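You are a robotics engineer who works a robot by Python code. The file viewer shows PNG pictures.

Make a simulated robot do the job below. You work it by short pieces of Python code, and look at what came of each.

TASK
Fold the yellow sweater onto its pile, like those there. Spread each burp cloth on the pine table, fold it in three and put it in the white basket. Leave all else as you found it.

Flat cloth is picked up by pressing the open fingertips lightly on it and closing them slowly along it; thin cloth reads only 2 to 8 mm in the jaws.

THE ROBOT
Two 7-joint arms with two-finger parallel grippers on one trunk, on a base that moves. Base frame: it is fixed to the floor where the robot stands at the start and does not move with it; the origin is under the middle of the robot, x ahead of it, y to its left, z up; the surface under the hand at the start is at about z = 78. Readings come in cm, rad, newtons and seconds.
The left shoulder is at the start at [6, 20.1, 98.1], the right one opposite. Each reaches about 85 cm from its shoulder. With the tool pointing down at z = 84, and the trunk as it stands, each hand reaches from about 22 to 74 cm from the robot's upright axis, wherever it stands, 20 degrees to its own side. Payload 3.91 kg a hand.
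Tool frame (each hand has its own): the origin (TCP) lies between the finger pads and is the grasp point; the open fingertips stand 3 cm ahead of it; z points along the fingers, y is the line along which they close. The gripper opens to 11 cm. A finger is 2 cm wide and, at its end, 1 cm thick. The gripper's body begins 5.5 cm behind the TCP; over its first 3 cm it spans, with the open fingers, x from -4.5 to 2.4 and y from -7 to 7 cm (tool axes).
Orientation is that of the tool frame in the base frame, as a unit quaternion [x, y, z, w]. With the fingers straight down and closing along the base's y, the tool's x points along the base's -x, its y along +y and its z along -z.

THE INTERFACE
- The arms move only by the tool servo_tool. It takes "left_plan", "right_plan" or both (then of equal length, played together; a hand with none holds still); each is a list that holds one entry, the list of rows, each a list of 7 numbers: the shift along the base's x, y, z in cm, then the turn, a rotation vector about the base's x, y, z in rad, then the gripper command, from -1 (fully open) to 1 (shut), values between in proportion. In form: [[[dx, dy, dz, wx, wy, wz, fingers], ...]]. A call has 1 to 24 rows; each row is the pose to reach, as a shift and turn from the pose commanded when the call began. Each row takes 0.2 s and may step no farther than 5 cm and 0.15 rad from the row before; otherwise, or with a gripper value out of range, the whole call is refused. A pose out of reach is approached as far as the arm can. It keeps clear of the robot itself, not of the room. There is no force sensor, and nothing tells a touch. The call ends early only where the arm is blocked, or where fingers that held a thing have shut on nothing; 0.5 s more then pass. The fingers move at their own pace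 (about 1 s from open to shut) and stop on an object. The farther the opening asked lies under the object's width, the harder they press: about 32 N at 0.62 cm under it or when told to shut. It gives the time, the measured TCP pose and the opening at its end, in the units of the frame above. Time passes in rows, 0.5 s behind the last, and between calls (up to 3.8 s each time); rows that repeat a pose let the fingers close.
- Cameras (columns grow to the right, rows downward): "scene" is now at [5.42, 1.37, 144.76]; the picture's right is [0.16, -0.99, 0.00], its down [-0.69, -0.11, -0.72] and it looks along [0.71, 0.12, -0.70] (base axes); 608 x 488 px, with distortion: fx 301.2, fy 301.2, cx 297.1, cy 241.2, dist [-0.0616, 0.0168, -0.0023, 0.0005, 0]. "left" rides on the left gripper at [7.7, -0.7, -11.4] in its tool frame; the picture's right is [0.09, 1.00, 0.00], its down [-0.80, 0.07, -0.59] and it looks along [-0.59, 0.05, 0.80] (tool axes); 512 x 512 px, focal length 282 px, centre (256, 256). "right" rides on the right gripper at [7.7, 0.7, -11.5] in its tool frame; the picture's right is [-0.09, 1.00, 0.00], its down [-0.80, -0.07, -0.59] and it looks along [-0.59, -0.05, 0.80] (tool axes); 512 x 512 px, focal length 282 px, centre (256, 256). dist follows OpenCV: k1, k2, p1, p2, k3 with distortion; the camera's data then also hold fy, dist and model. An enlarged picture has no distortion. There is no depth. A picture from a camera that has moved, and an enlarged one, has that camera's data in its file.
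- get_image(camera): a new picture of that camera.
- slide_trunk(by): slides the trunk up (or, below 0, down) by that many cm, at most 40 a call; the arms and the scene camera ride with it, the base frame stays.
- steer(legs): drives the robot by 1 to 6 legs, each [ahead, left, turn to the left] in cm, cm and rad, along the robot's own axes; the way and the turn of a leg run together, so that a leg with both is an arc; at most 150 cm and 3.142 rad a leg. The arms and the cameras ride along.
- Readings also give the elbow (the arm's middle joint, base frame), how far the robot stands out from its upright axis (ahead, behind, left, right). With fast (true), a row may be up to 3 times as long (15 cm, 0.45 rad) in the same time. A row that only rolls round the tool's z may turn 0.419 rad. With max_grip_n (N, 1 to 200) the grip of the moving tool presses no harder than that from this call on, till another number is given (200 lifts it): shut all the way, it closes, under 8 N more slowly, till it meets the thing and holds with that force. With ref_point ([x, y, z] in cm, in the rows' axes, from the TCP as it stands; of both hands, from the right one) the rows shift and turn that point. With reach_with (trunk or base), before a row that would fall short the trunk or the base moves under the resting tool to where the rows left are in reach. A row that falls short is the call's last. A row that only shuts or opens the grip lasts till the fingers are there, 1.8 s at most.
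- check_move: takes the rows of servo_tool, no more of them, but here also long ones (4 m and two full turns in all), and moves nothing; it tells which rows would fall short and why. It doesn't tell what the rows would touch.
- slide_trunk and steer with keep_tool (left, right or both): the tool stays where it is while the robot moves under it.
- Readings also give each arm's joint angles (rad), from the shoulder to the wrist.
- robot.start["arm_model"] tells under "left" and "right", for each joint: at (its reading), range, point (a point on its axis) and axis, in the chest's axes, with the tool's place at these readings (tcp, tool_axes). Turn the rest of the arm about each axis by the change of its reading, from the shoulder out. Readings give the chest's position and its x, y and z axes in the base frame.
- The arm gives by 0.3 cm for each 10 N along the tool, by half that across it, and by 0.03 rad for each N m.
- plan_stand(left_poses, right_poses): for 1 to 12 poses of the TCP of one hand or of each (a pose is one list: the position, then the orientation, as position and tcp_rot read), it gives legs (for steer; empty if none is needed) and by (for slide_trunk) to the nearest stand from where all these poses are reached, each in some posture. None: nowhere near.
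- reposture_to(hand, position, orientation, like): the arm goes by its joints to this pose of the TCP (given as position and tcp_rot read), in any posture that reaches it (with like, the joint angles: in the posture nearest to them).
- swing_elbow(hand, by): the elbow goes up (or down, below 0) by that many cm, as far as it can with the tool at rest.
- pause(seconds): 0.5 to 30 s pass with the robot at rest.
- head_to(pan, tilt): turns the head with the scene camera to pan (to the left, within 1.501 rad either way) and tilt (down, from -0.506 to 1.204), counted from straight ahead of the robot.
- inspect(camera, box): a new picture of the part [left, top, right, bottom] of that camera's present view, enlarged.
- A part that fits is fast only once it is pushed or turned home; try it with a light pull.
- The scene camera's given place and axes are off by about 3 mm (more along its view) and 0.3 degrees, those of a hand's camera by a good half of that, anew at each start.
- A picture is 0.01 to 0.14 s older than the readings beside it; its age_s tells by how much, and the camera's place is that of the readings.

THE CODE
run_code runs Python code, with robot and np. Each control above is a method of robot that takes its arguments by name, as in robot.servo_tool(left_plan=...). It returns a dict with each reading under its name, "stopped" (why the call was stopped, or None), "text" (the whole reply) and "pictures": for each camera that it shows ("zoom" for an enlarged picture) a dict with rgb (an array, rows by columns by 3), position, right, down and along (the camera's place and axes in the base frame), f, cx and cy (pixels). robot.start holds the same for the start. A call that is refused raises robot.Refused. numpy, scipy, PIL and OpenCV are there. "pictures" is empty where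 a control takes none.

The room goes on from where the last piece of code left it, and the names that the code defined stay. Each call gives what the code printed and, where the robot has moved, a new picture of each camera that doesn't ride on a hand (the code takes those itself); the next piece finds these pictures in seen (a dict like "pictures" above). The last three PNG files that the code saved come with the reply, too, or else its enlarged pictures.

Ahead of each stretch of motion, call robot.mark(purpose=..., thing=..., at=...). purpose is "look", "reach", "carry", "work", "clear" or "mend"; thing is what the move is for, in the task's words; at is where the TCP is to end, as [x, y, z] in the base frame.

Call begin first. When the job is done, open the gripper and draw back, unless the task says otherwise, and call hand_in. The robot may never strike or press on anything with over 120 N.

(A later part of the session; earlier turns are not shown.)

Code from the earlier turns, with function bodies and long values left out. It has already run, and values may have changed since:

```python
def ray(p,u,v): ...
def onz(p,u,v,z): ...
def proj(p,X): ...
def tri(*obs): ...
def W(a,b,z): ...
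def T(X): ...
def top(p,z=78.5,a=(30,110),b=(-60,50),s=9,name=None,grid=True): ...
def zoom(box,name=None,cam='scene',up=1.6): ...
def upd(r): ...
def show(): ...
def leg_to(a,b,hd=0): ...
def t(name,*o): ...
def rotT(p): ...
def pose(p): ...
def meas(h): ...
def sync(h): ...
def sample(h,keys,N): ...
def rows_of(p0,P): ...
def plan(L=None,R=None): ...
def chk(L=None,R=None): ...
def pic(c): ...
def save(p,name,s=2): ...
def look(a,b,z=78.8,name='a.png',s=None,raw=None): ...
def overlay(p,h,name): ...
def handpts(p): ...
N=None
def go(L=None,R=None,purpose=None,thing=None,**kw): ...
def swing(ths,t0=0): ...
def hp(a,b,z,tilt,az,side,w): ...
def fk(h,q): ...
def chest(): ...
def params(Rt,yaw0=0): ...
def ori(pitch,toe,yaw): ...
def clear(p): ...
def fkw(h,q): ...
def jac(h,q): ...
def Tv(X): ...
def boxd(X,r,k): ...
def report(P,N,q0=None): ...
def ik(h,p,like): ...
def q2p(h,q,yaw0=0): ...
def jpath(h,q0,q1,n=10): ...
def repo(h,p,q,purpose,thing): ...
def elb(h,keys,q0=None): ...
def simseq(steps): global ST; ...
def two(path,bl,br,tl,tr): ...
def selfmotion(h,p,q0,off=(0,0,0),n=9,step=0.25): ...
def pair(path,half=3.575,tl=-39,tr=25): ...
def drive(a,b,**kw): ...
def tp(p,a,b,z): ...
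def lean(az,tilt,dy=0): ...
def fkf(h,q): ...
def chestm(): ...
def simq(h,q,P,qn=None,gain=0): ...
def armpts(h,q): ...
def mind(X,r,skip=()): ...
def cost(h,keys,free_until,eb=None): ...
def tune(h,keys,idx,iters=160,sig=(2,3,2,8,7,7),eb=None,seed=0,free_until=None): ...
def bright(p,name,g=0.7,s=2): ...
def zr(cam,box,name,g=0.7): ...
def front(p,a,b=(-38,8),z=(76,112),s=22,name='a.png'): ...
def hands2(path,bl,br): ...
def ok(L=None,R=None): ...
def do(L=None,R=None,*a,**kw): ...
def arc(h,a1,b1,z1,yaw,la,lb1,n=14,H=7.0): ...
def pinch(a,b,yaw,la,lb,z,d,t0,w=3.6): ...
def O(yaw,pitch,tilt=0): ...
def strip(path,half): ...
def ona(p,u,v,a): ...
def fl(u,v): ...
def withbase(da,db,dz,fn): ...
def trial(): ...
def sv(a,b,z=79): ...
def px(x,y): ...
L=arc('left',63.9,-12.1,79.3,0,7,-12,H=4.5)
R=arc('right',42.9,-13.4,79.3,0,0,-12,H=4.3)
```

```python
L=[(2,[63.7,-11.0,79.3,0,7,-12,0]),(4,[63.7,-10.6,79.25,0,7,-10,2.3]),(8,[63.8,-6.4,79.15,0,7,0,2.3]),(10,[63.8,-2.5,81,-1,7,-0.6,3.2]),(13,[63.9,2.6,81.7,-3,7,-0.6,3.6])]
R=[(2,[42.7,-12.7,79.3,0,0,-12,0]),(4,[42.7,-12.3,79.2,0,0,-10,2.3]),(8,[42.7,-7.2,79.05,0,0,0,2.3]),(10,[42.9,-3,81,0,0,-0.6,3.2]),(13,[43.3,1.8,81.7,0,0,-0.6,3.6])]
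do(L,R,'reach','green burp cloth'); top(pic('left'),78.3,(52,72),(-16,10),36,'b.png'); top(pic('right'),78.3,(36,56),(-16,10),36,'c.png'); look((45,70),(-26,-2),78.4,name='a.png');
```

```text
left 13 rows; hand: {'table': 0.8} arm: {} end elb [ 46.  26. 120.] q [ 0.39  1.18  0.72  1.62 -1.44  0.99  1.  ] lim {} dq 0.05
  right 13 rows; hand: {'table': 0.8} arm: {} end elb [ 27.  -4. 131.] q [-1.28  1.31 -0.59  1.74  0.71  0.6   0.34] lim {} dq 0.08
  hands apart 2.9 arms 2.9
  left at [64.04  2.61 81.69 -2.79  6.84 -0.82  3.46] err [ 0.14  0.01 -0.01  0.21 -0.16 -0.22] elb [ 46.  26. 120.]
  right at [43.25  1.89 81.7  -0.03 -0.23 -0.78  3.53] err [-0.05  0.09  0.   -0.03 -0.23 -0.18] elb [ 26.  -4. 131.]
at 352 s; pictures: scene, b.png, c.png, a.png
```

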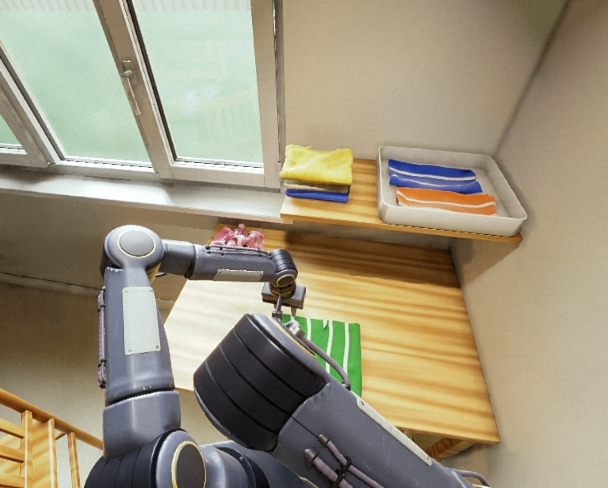

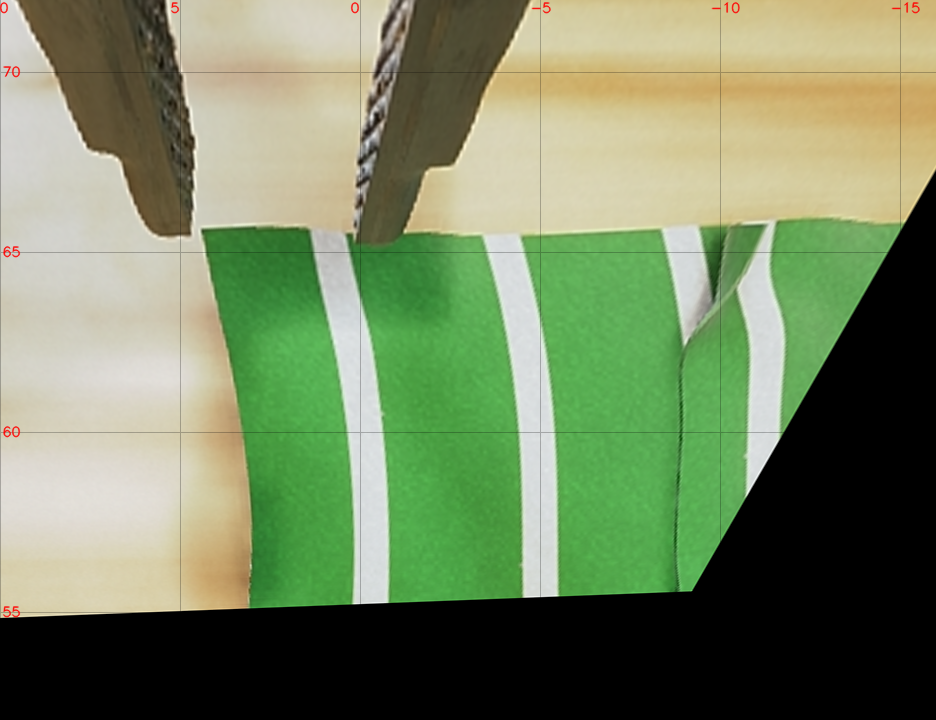

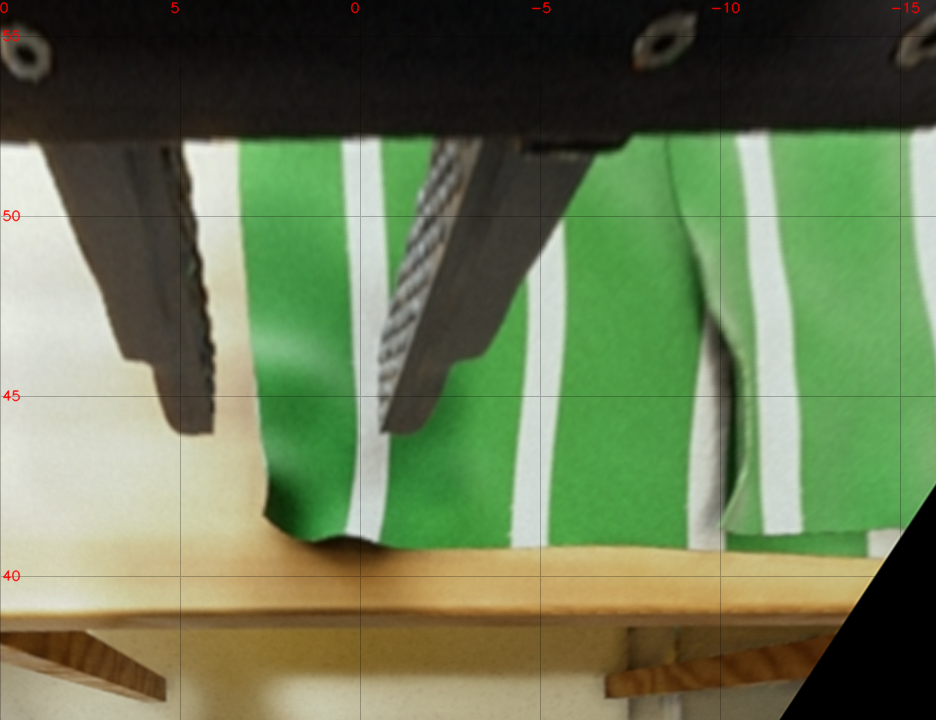

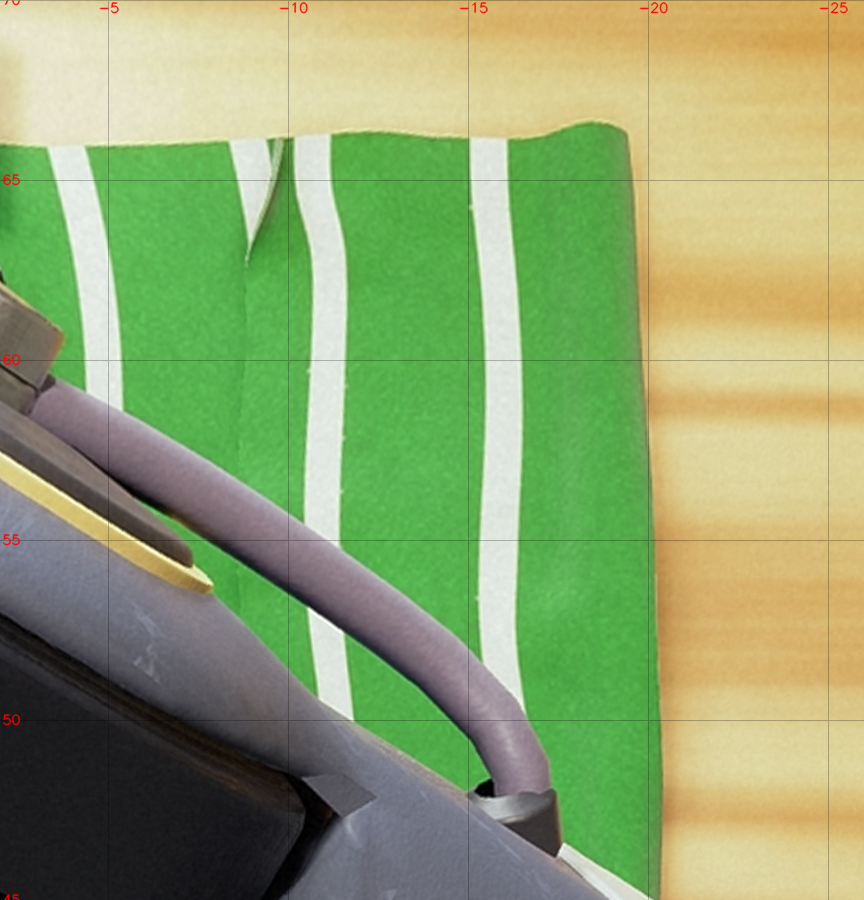

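```python
L=pinch(63.9,2.95,-5,7,-0.6,78.1,(-0.1,-1.3),2); R=pinch(43.2,1.75,-2,0,-0.6,77.97,(-0.05,-1.3),2)
do(L,R,'reach','green burp cloth'); top(pic('left'),78.3,(52,72),(-16,10),36,'b.png'); top(pic('right'),78.3,(36,56),(-16,10),36,'c.png'); look((45,70),(-26,-2),78.4,name='a.png');
```

```text
left 12 rows; hand: {'table': -0.0} arm: {} end elb [ 47.  25. 118.] q [ 0.37  1.26  0.68  1.58 -1.51  0.95  1.01] lim {} dq 0.02
  right 12 rows; hand: {'table': -0.1} arm: {} end elb [ 29.  -3. 129.] q [-1.22  1.38 -0.54  1.76  0.77  0.5   0.3 ] lim {} dq 0.03
  hands apart 2.7 arms 2.7
  left at [63.88  1.73 78.29 -5.1   6.87 -0.73  0.24] err [ 0.08  0.08  0.19 -0.1  -0.13 -0.13] elb [ 47.  25. 118.]
  right at [43.27  0.65 78.12 -1.9   0.08 -0.24  0.21] err [0.12 0.2  0.15 0.1  0.08 0.36] elb [ 29.  -3. 129.]
at 356 s; pictures: scene, b.png, c.png, a.png
```

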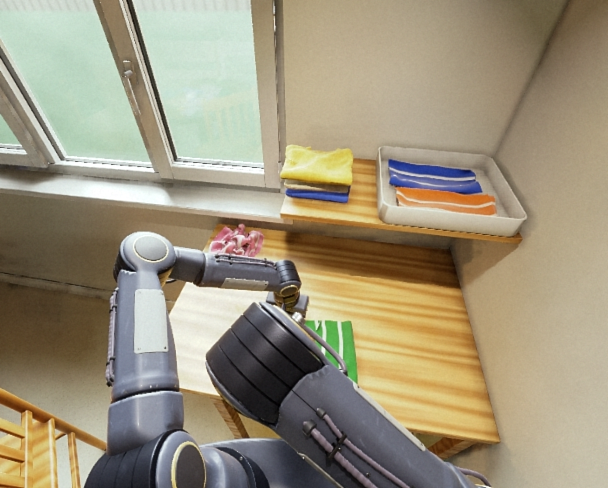

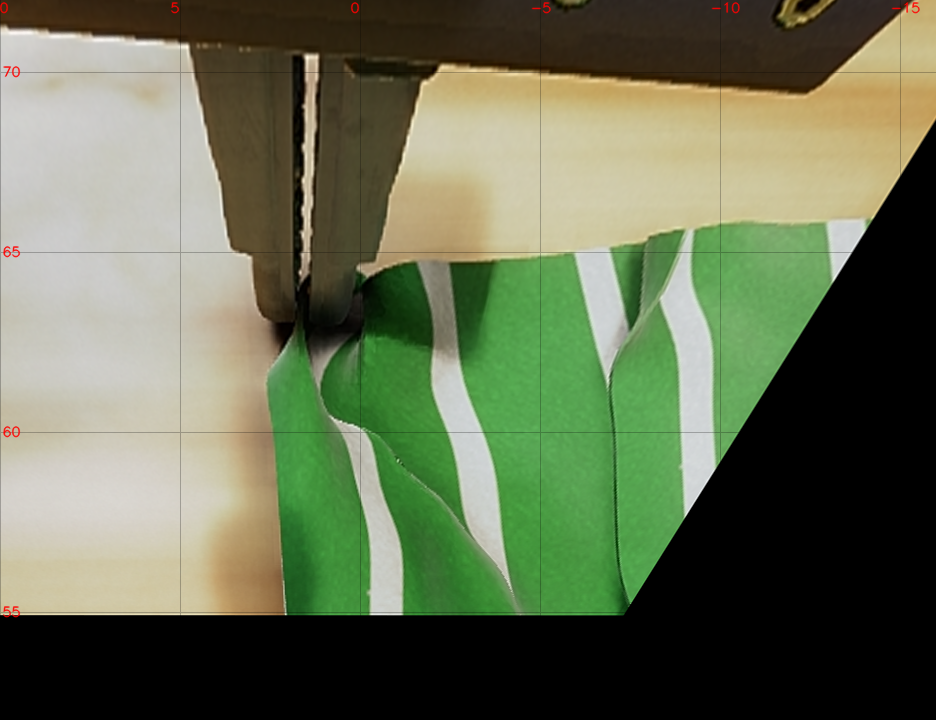

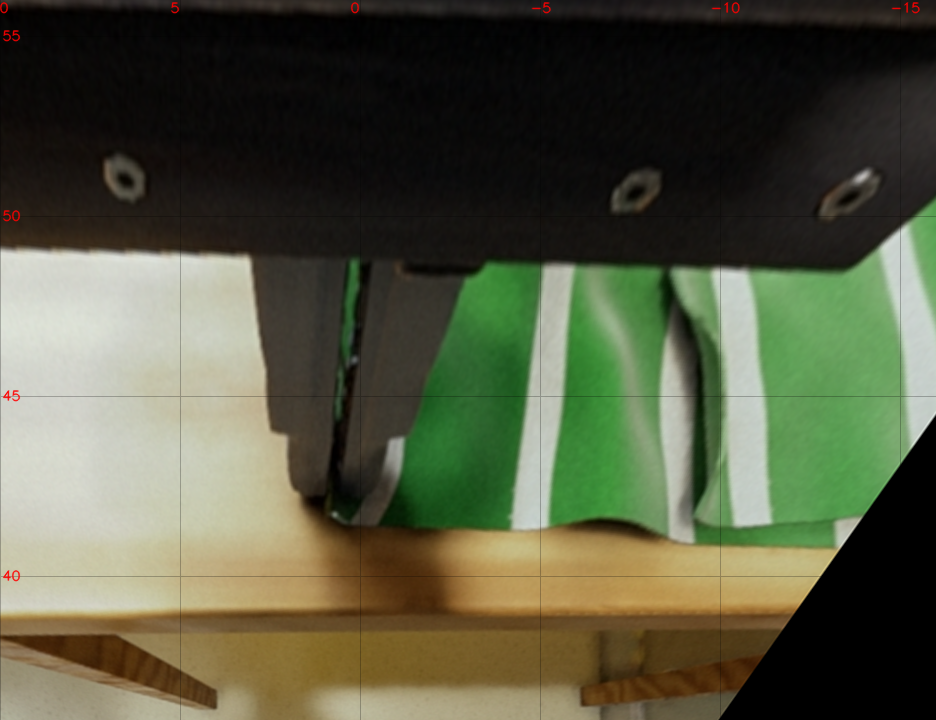

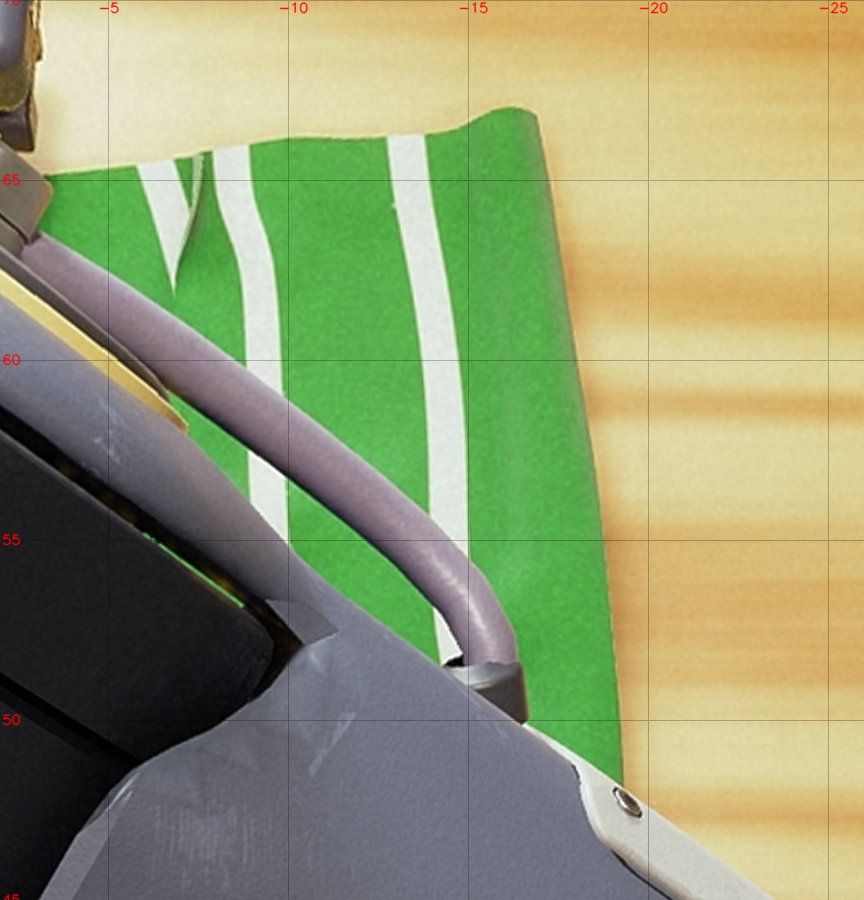

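```python
zr('right',[170,120,350,300],'a.png'); zr('left',[170,60,390,280],'b.png'); zr('left',[0,0,511,400],'c.png');
```

```text
at 356 s; pictures: a.png, b.png, c.png
```

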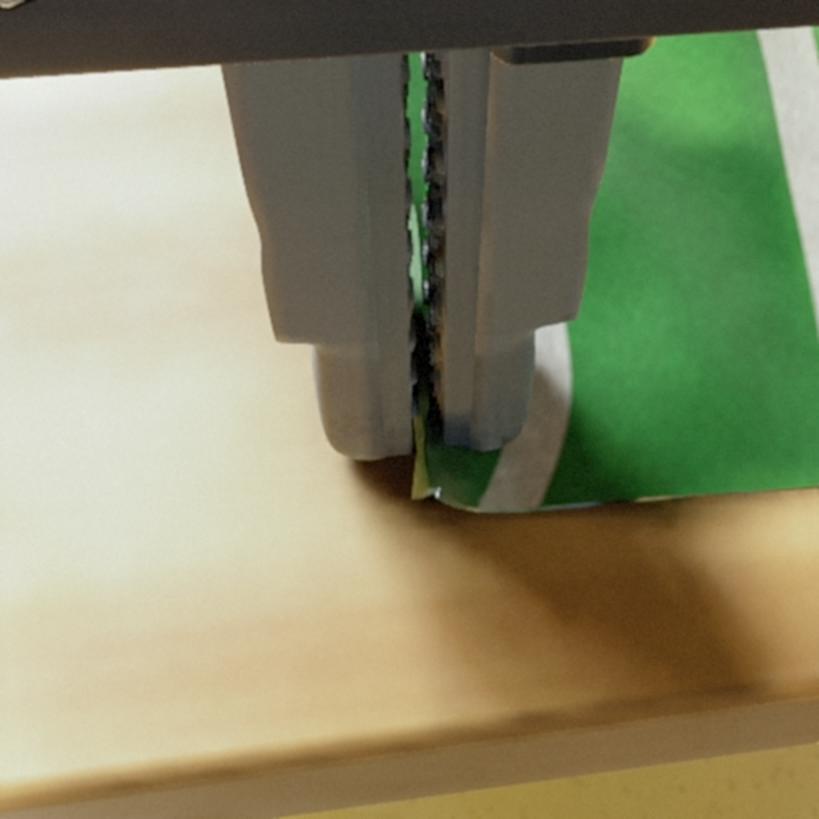

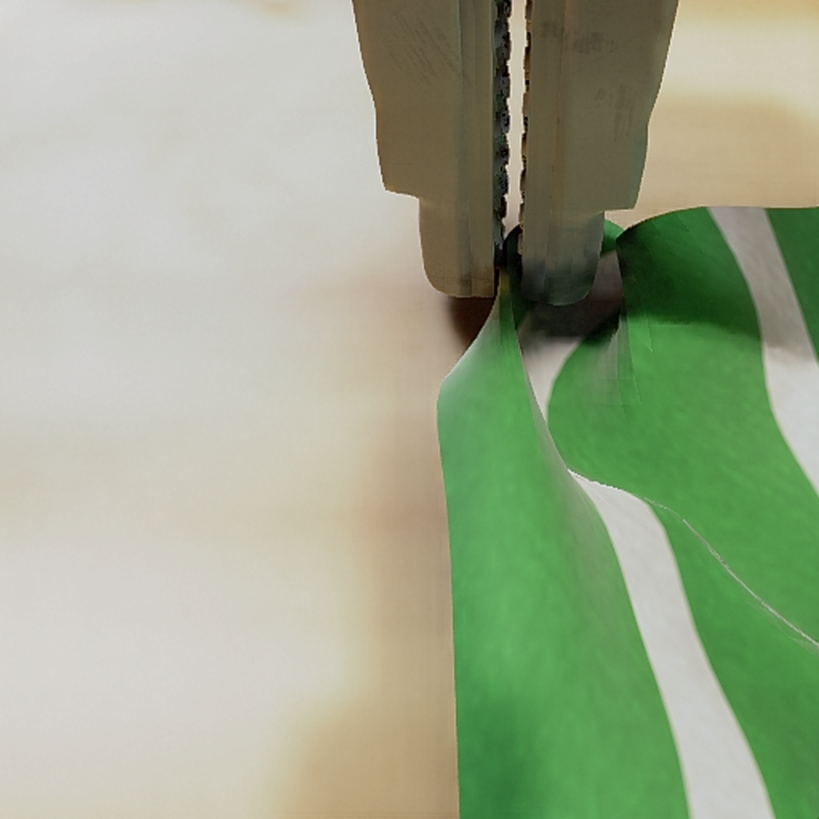

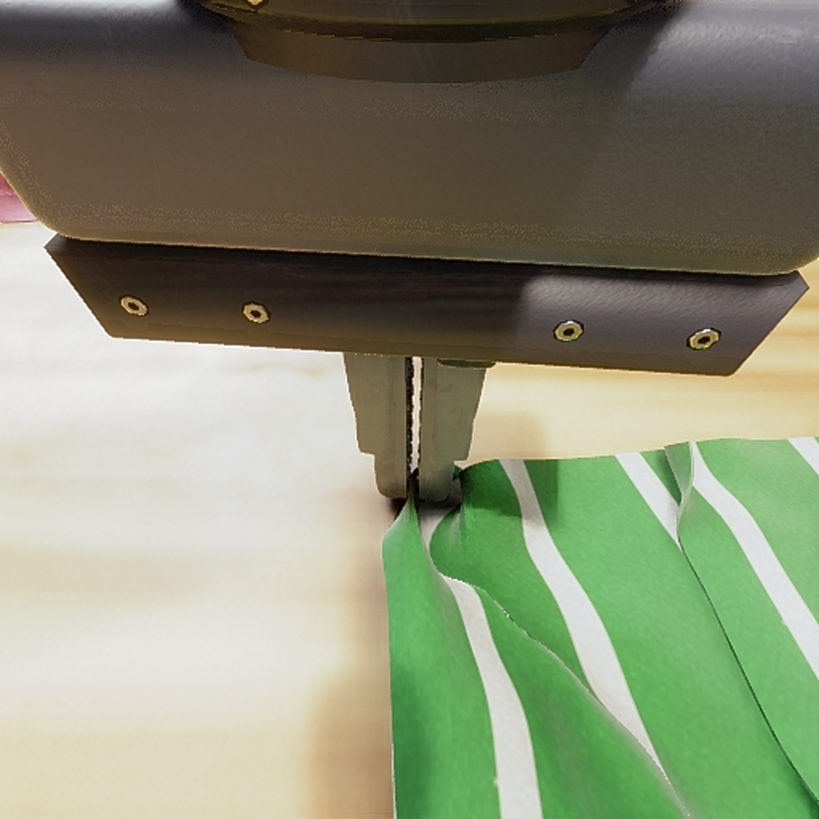

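```python
L=arc('left',65.4,-15.3,79.5,-5,8,12,H=4.0); R=arc('right',43.0,-16.5,79.5,-2,0,12,H=4.0)
L[0][1][0]=64.9; L[1][1][0]=65.3; L[2][1][0]=65.4
do(L,R,'work','green burp cloth'); top(pic('left'),78.7,(52,72),(-26,-2),40,'b.png'); top(pic('right'),78.7,(36,56),(-26,-2),40,'c.png'); look((38,70),(-26,0),78.6,name='a.png');
```

```text
left 14 rows; hand: {'table': 0.6} arm: {} end elb [ 51.   6. 115.] q [-0.17  1.53  0.67  1.12 -1.44  1.28  1.14] lim {} dq 0.05
  right 14 rows; hand: {'table': 0.6} arm: {} end elb [ 44. -28. 133.] q [-0.31  0.98 -0.14  2.23  0.63 -0.04 -0.36] lim {} dq 0.11
  hands apart 3.0 arms 3.0
  left at [ 65.24 -15.38  79.44  -5.16   7.54  11.88   0.24] err [-0.16 -0.08 -0.06 -0.16 -0.46 -0.12] elb [ 51.   6. 116.]
  right at [ 43.3  -16.43  79.57  -2.28   0.83  11.96   0.21] err [ 0.3   0.07  0.07 -0.28  0.83 -0.04] elb [ 44. -28. 133.]
at 359 s; pictures: scene, b.png, c.png, a.png
```

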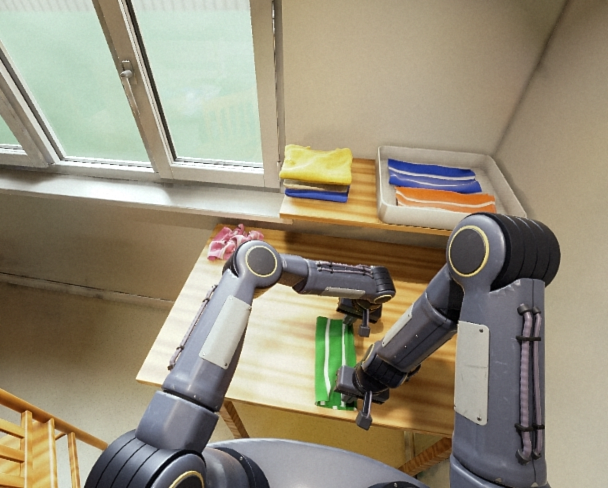

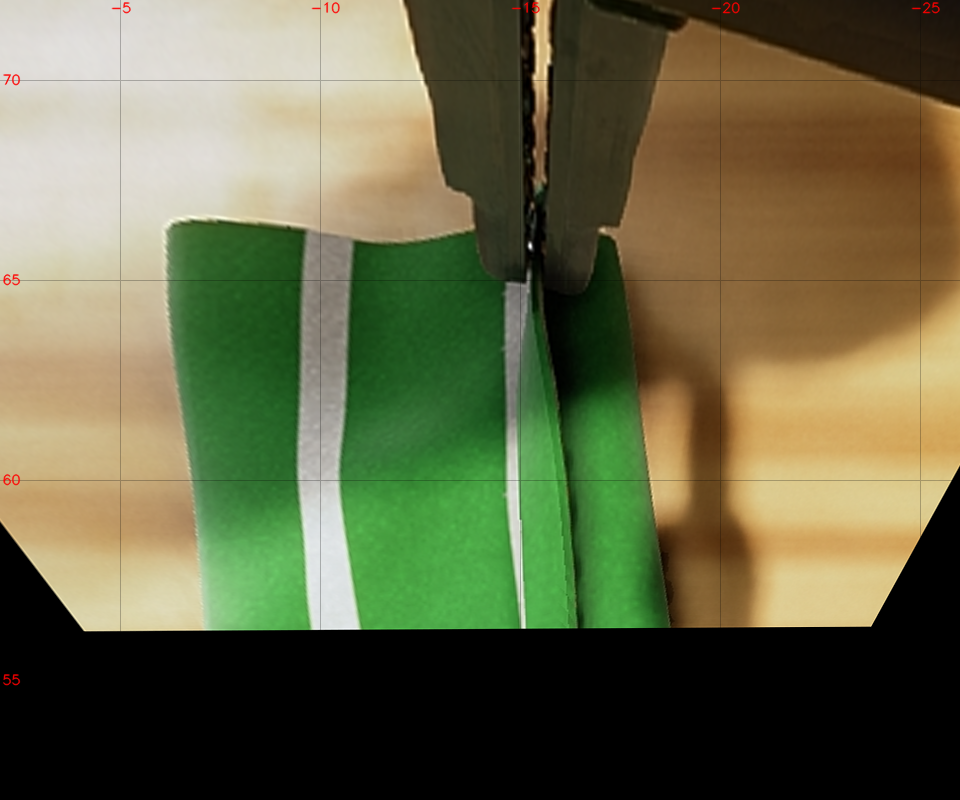

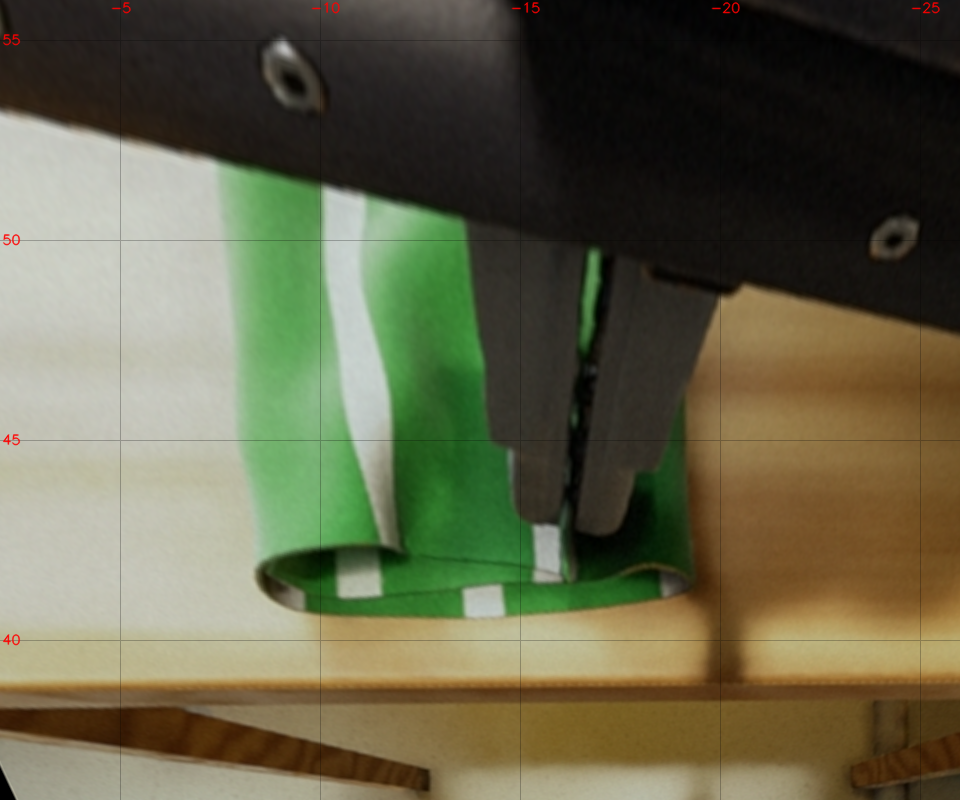

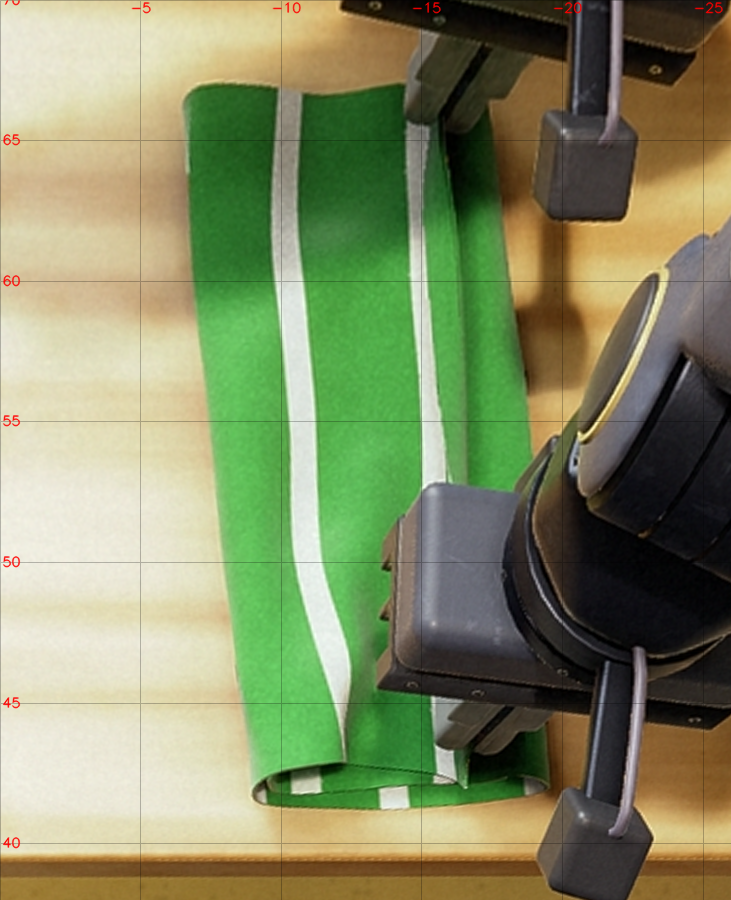

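```python
L=[(3,[64.9,-14.0,79.25,-5,8,12,0]),(5,[64.9,-14.4,79.4,-5,8,10,2.3]),(9,[65.2,-18.8,79.35,-5,8,2,2.3]),(11,[65.3,-19,82.5,-10,8,0,3]),(24,[65.2,-11.8,82,*O(-94,12,-4.6),4.6])]
R=[(3,[43.1,-15.3,79.2,-2,0,12,0]),(5,[43.1,-15.7,79.35,-2,0,10,2.3]),(9,[43.2,-19.8,79.3,-2,0,2,2.3]),(11,[43,-20,82.5,-8,0,1,3]),(24,[42.2,-13.6,82,*O(-92,3,4.8),4.6])]
do(L,R,'reach','green burp cloth'); top(pic('left'),78.5,(54,72),(-24,-2),40,'b.png'); top(pic('right'),78.4,(34,52),(-24,-2),40,'c.png'); zr('right',[100,60,420,380],'r.png')
```

```text
left 24 rows; hand: {'shelf': 2.1, 'table': 0.9} arm: {'shelf': 4.5} end elb [ 50.  18. 112.] q [ 0.22  1.49  0.98  1.22 -1.28  1.23 -0.72] lim {} dq 0.17
  right 24 rows; hand: {'table': 1.0} arm: {} end elb [ 27.  -5. 133.] q [-1.26  1.24 -0.76  2.19  1.28  0.4   1.14] lim {} dq 0.13
  hands apart 3.6 arms 3.6
  left at [ 65.35 -11.79  82.06 -93.52  -5.16 -11.87   4.62] err [ 0.15  0.01  0.06 -0.01  0.2  -0.2 ] elb [ 50.  18. 112.]
  right at [ 42.17 -13.54  81.97 -92.04   4.54  -3.37   4.62] err [-0.03  0.06 -0.03  0.09 -0.15 -0.2 ] elb [ 27.  -5. 132.]
at 364 s; pictures: scene, b.png, c.png, r.png
```

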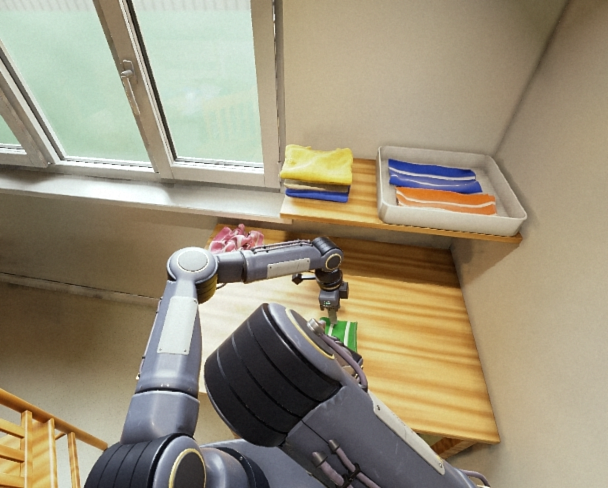

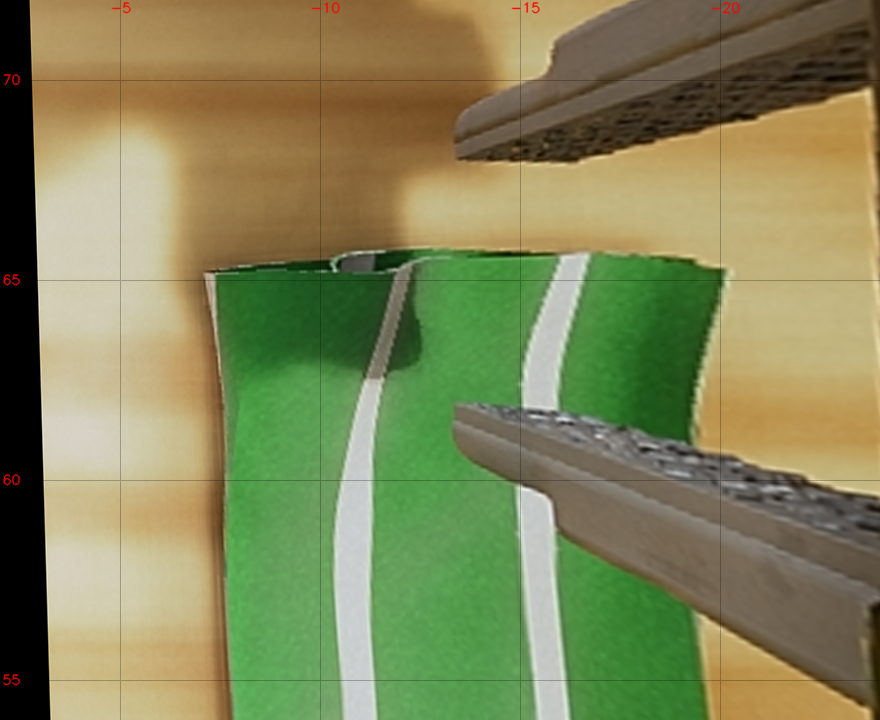

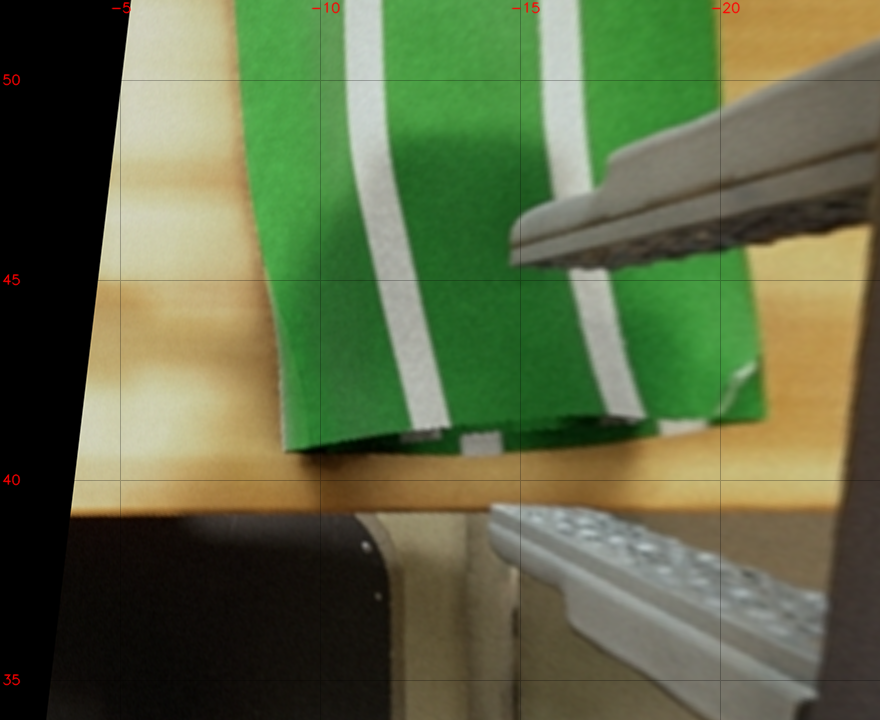

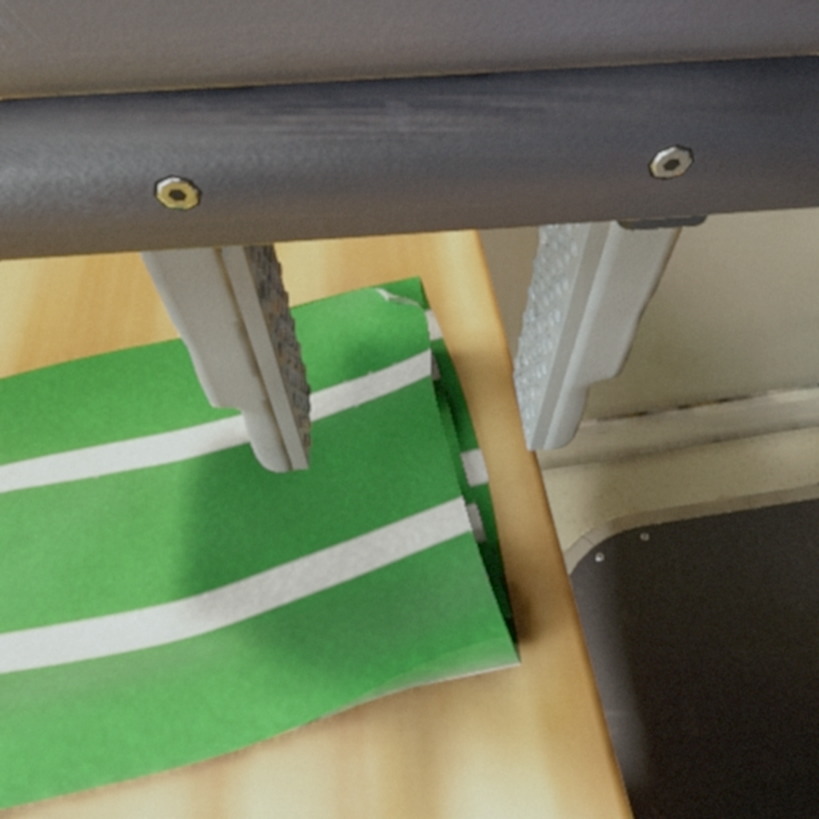

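```python
L=pinch(64.2,-12.9,*O(-92,6,-6),78.13,(-1.7,-0.05),3,w=4.2)
R=pinch(42.2,-14.3,*O(-91,3,6),78.10,(1.7,0.05),3,w=4.2)
L+=[(17,[62.6,-13,81.3,N,N,N,0])]; R+=[(17,[43.9,-14.2,81.2,N,N,N,0])]
do(L,R,'reach','green burp cloth')
zr('left',[150,110,350,310],'l.png'); zr('right',[150,110,350,310],'r.png'); look((54,70),(-22,-5),79.5,name='a.png')
```

```text
left 17 rows; hand: {'shelf': 2.5, 'table': -0.3} arm: {'shelf': 4.9} end elb [ 51.  16. 113.] q [ 0.15  1.5   0.94  1.25 -1.31  1.27 -0.57] lim {} dq 0.04
  right 17 rows; hand: {'table': -0.2} arm: {} end elb [ 29.  -5. 132.] q [-1.2   1.26 -0.75  2.17  1.34  0.37  1.03] lim {} dq 0.1
  hands apart 6.8 arms 6.8
  left at [ 62.7  -12.96  81.33 -91.6   -5.98  -6.03   0.32] err [ 0.1   0.04  0.03  0.08  0.21 -0.23] elb [ 51.  16. 113.]
  right at [ 43.88 -14.12  81.17 -91.21   5.92  -3.06   0.32] err [-0.02  0.08 -0.03 -0.05 -0.02  0.05] elb [ 29.  -6. 132.]
at 369 s; pictures: scene, l.png, r.png, a.png
```

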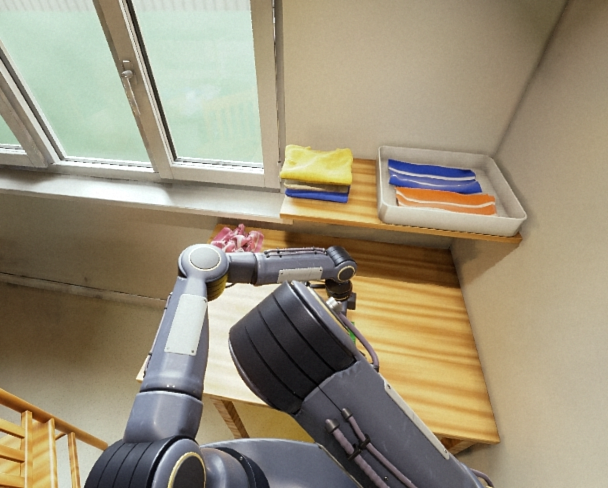

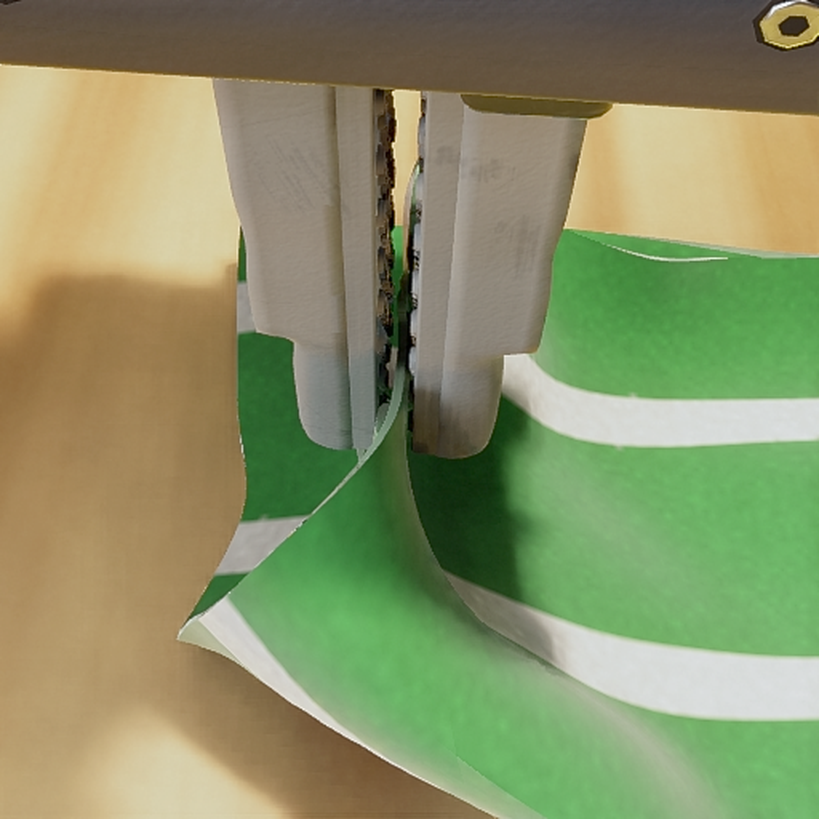

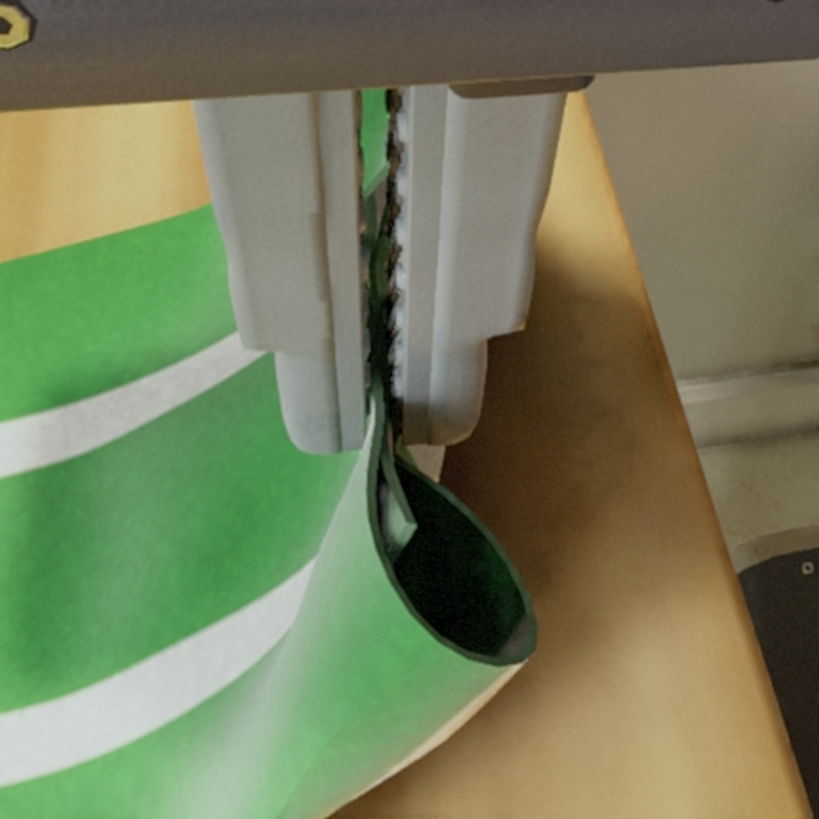

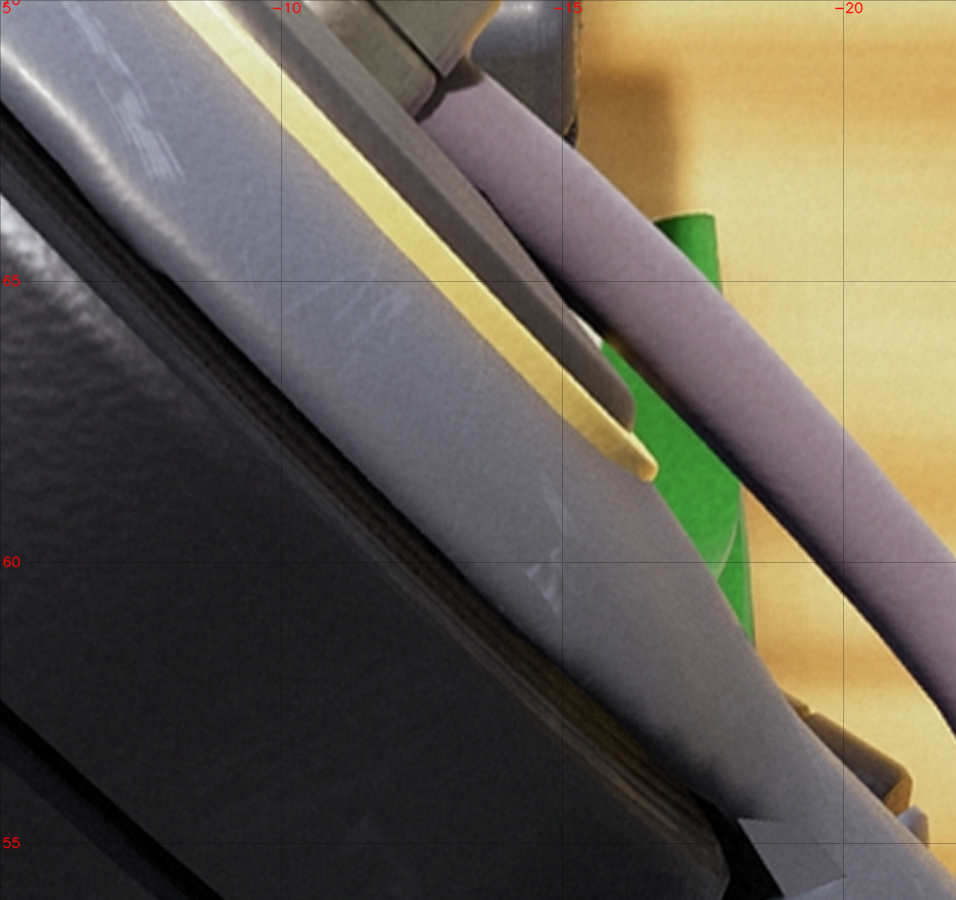

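```python
L=[(3,[62.5,-12.9,79.0,*O(-92,5,-3),0]),(6,[64.0,-12.9,79.0,*O(-92,5,-1),4.0]),(7,[64.3,-12.9,79.1,N,N,N,4.0]),(9,[63.4,-13.1,80.1,*O(-92,4,0),4.0]),(11,[62.5,-13.3,79.8,N,N,N,4.0])]
do(L,None,'mend','green burp cloth')
zr('left',[100,60,420,380],'l.png'); top(pic('left'),78.5,(54,72),(-24,-2),40,'b.png');
```

```text
left 11 rows; hand: {'table': 0.9} arm: {} end elb [ 51.  15. 113.] q [ 0.13  1.49  0.88  1.34 -1.42  1.18 -0.46] lim {} dq 0.03
  hands apart 6.0 arms 6.0
  left at [ 62.56 -13.34  79.79 -92.13  -0.15  -3.92   3.99] err [ 0.06 -0.04 -0.01 -0.13 -0.01  0.08] elb [ 51.  15. 113.]
at 372 s; pictures: scene, l.png, b.png
```

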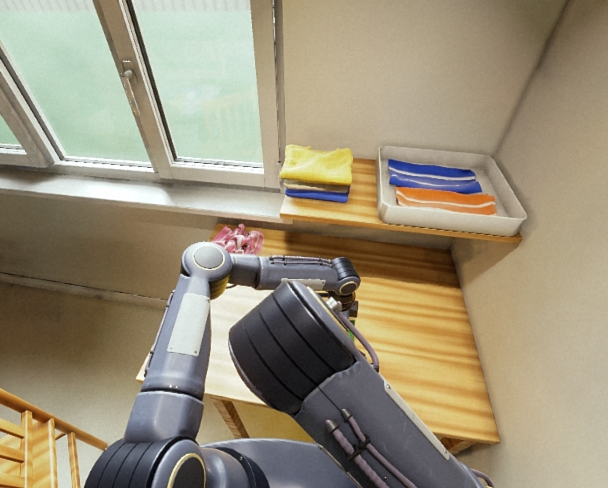

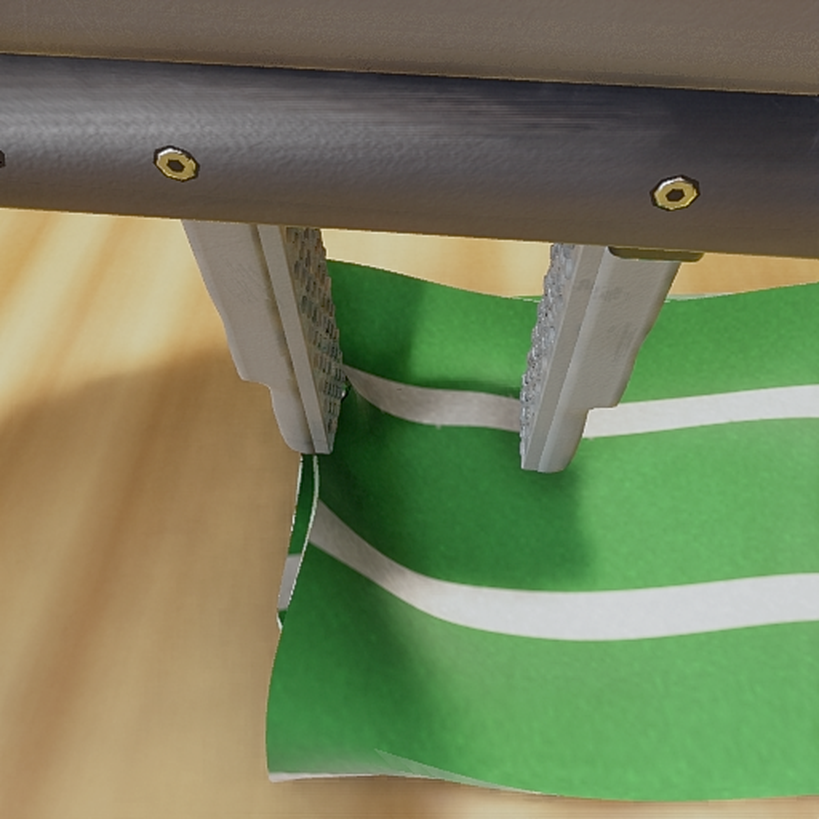

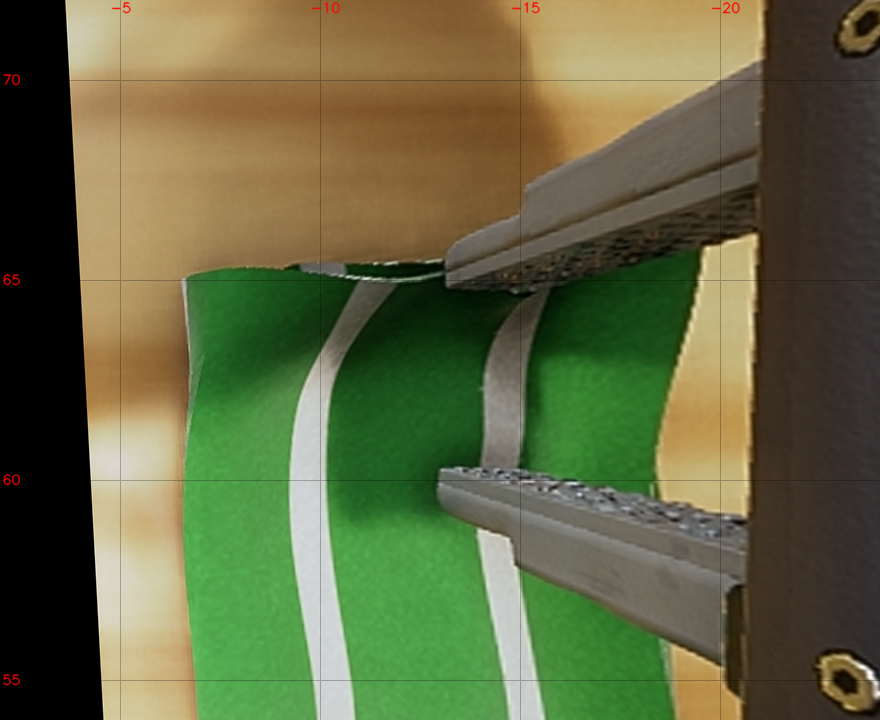

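```python
L=[(2,[62.4,-13.0,78.9,*O(-92,3,0),4.0]),(4,[62.3,-12.9,78.22]),(5,[62.3,-12.9,78.22,N,N,N,4.0]),(8,[62.1,-12.9,78.22,N,N,N,2.6]),(12,[61.6,-12.9,78.25,N,N,N,0.6]),(13,[61.5,-12.9,78.27,N,N,N,0]),(15,[61.5,-12.9,78.3,N,N,N,0]),(19,[61.7,-13,81.3,*O(-92,6,-3),0])]
do(L,None,'mend','green burp cloth')
zr('left',[150,110,350,310],'l.png'); zr('left',[60,40,460,440],'r.png'); look((54,70),(-22,-5),79.5,name='a.png')
```

```text
left 19 rows; hand: {'table': 0.2} arm: {} end elb [ 50.  17. 114.] q [ 0.16  1.47  0.92  1.35 -1.36  1.21 -0.5 ] lim {} dq 0.03
  hands apart 5.3 arms 5.3
  left at [ 61.8  -13.03  81.3  -91.79  -3.07  -5.75   0.24] err [ 0.1  -0.03 -0.    0.06  0.13  0.15] elb [ 51.  16. 114.]
at 376 s; pictures: scene, l.png, r.png, a.png
```

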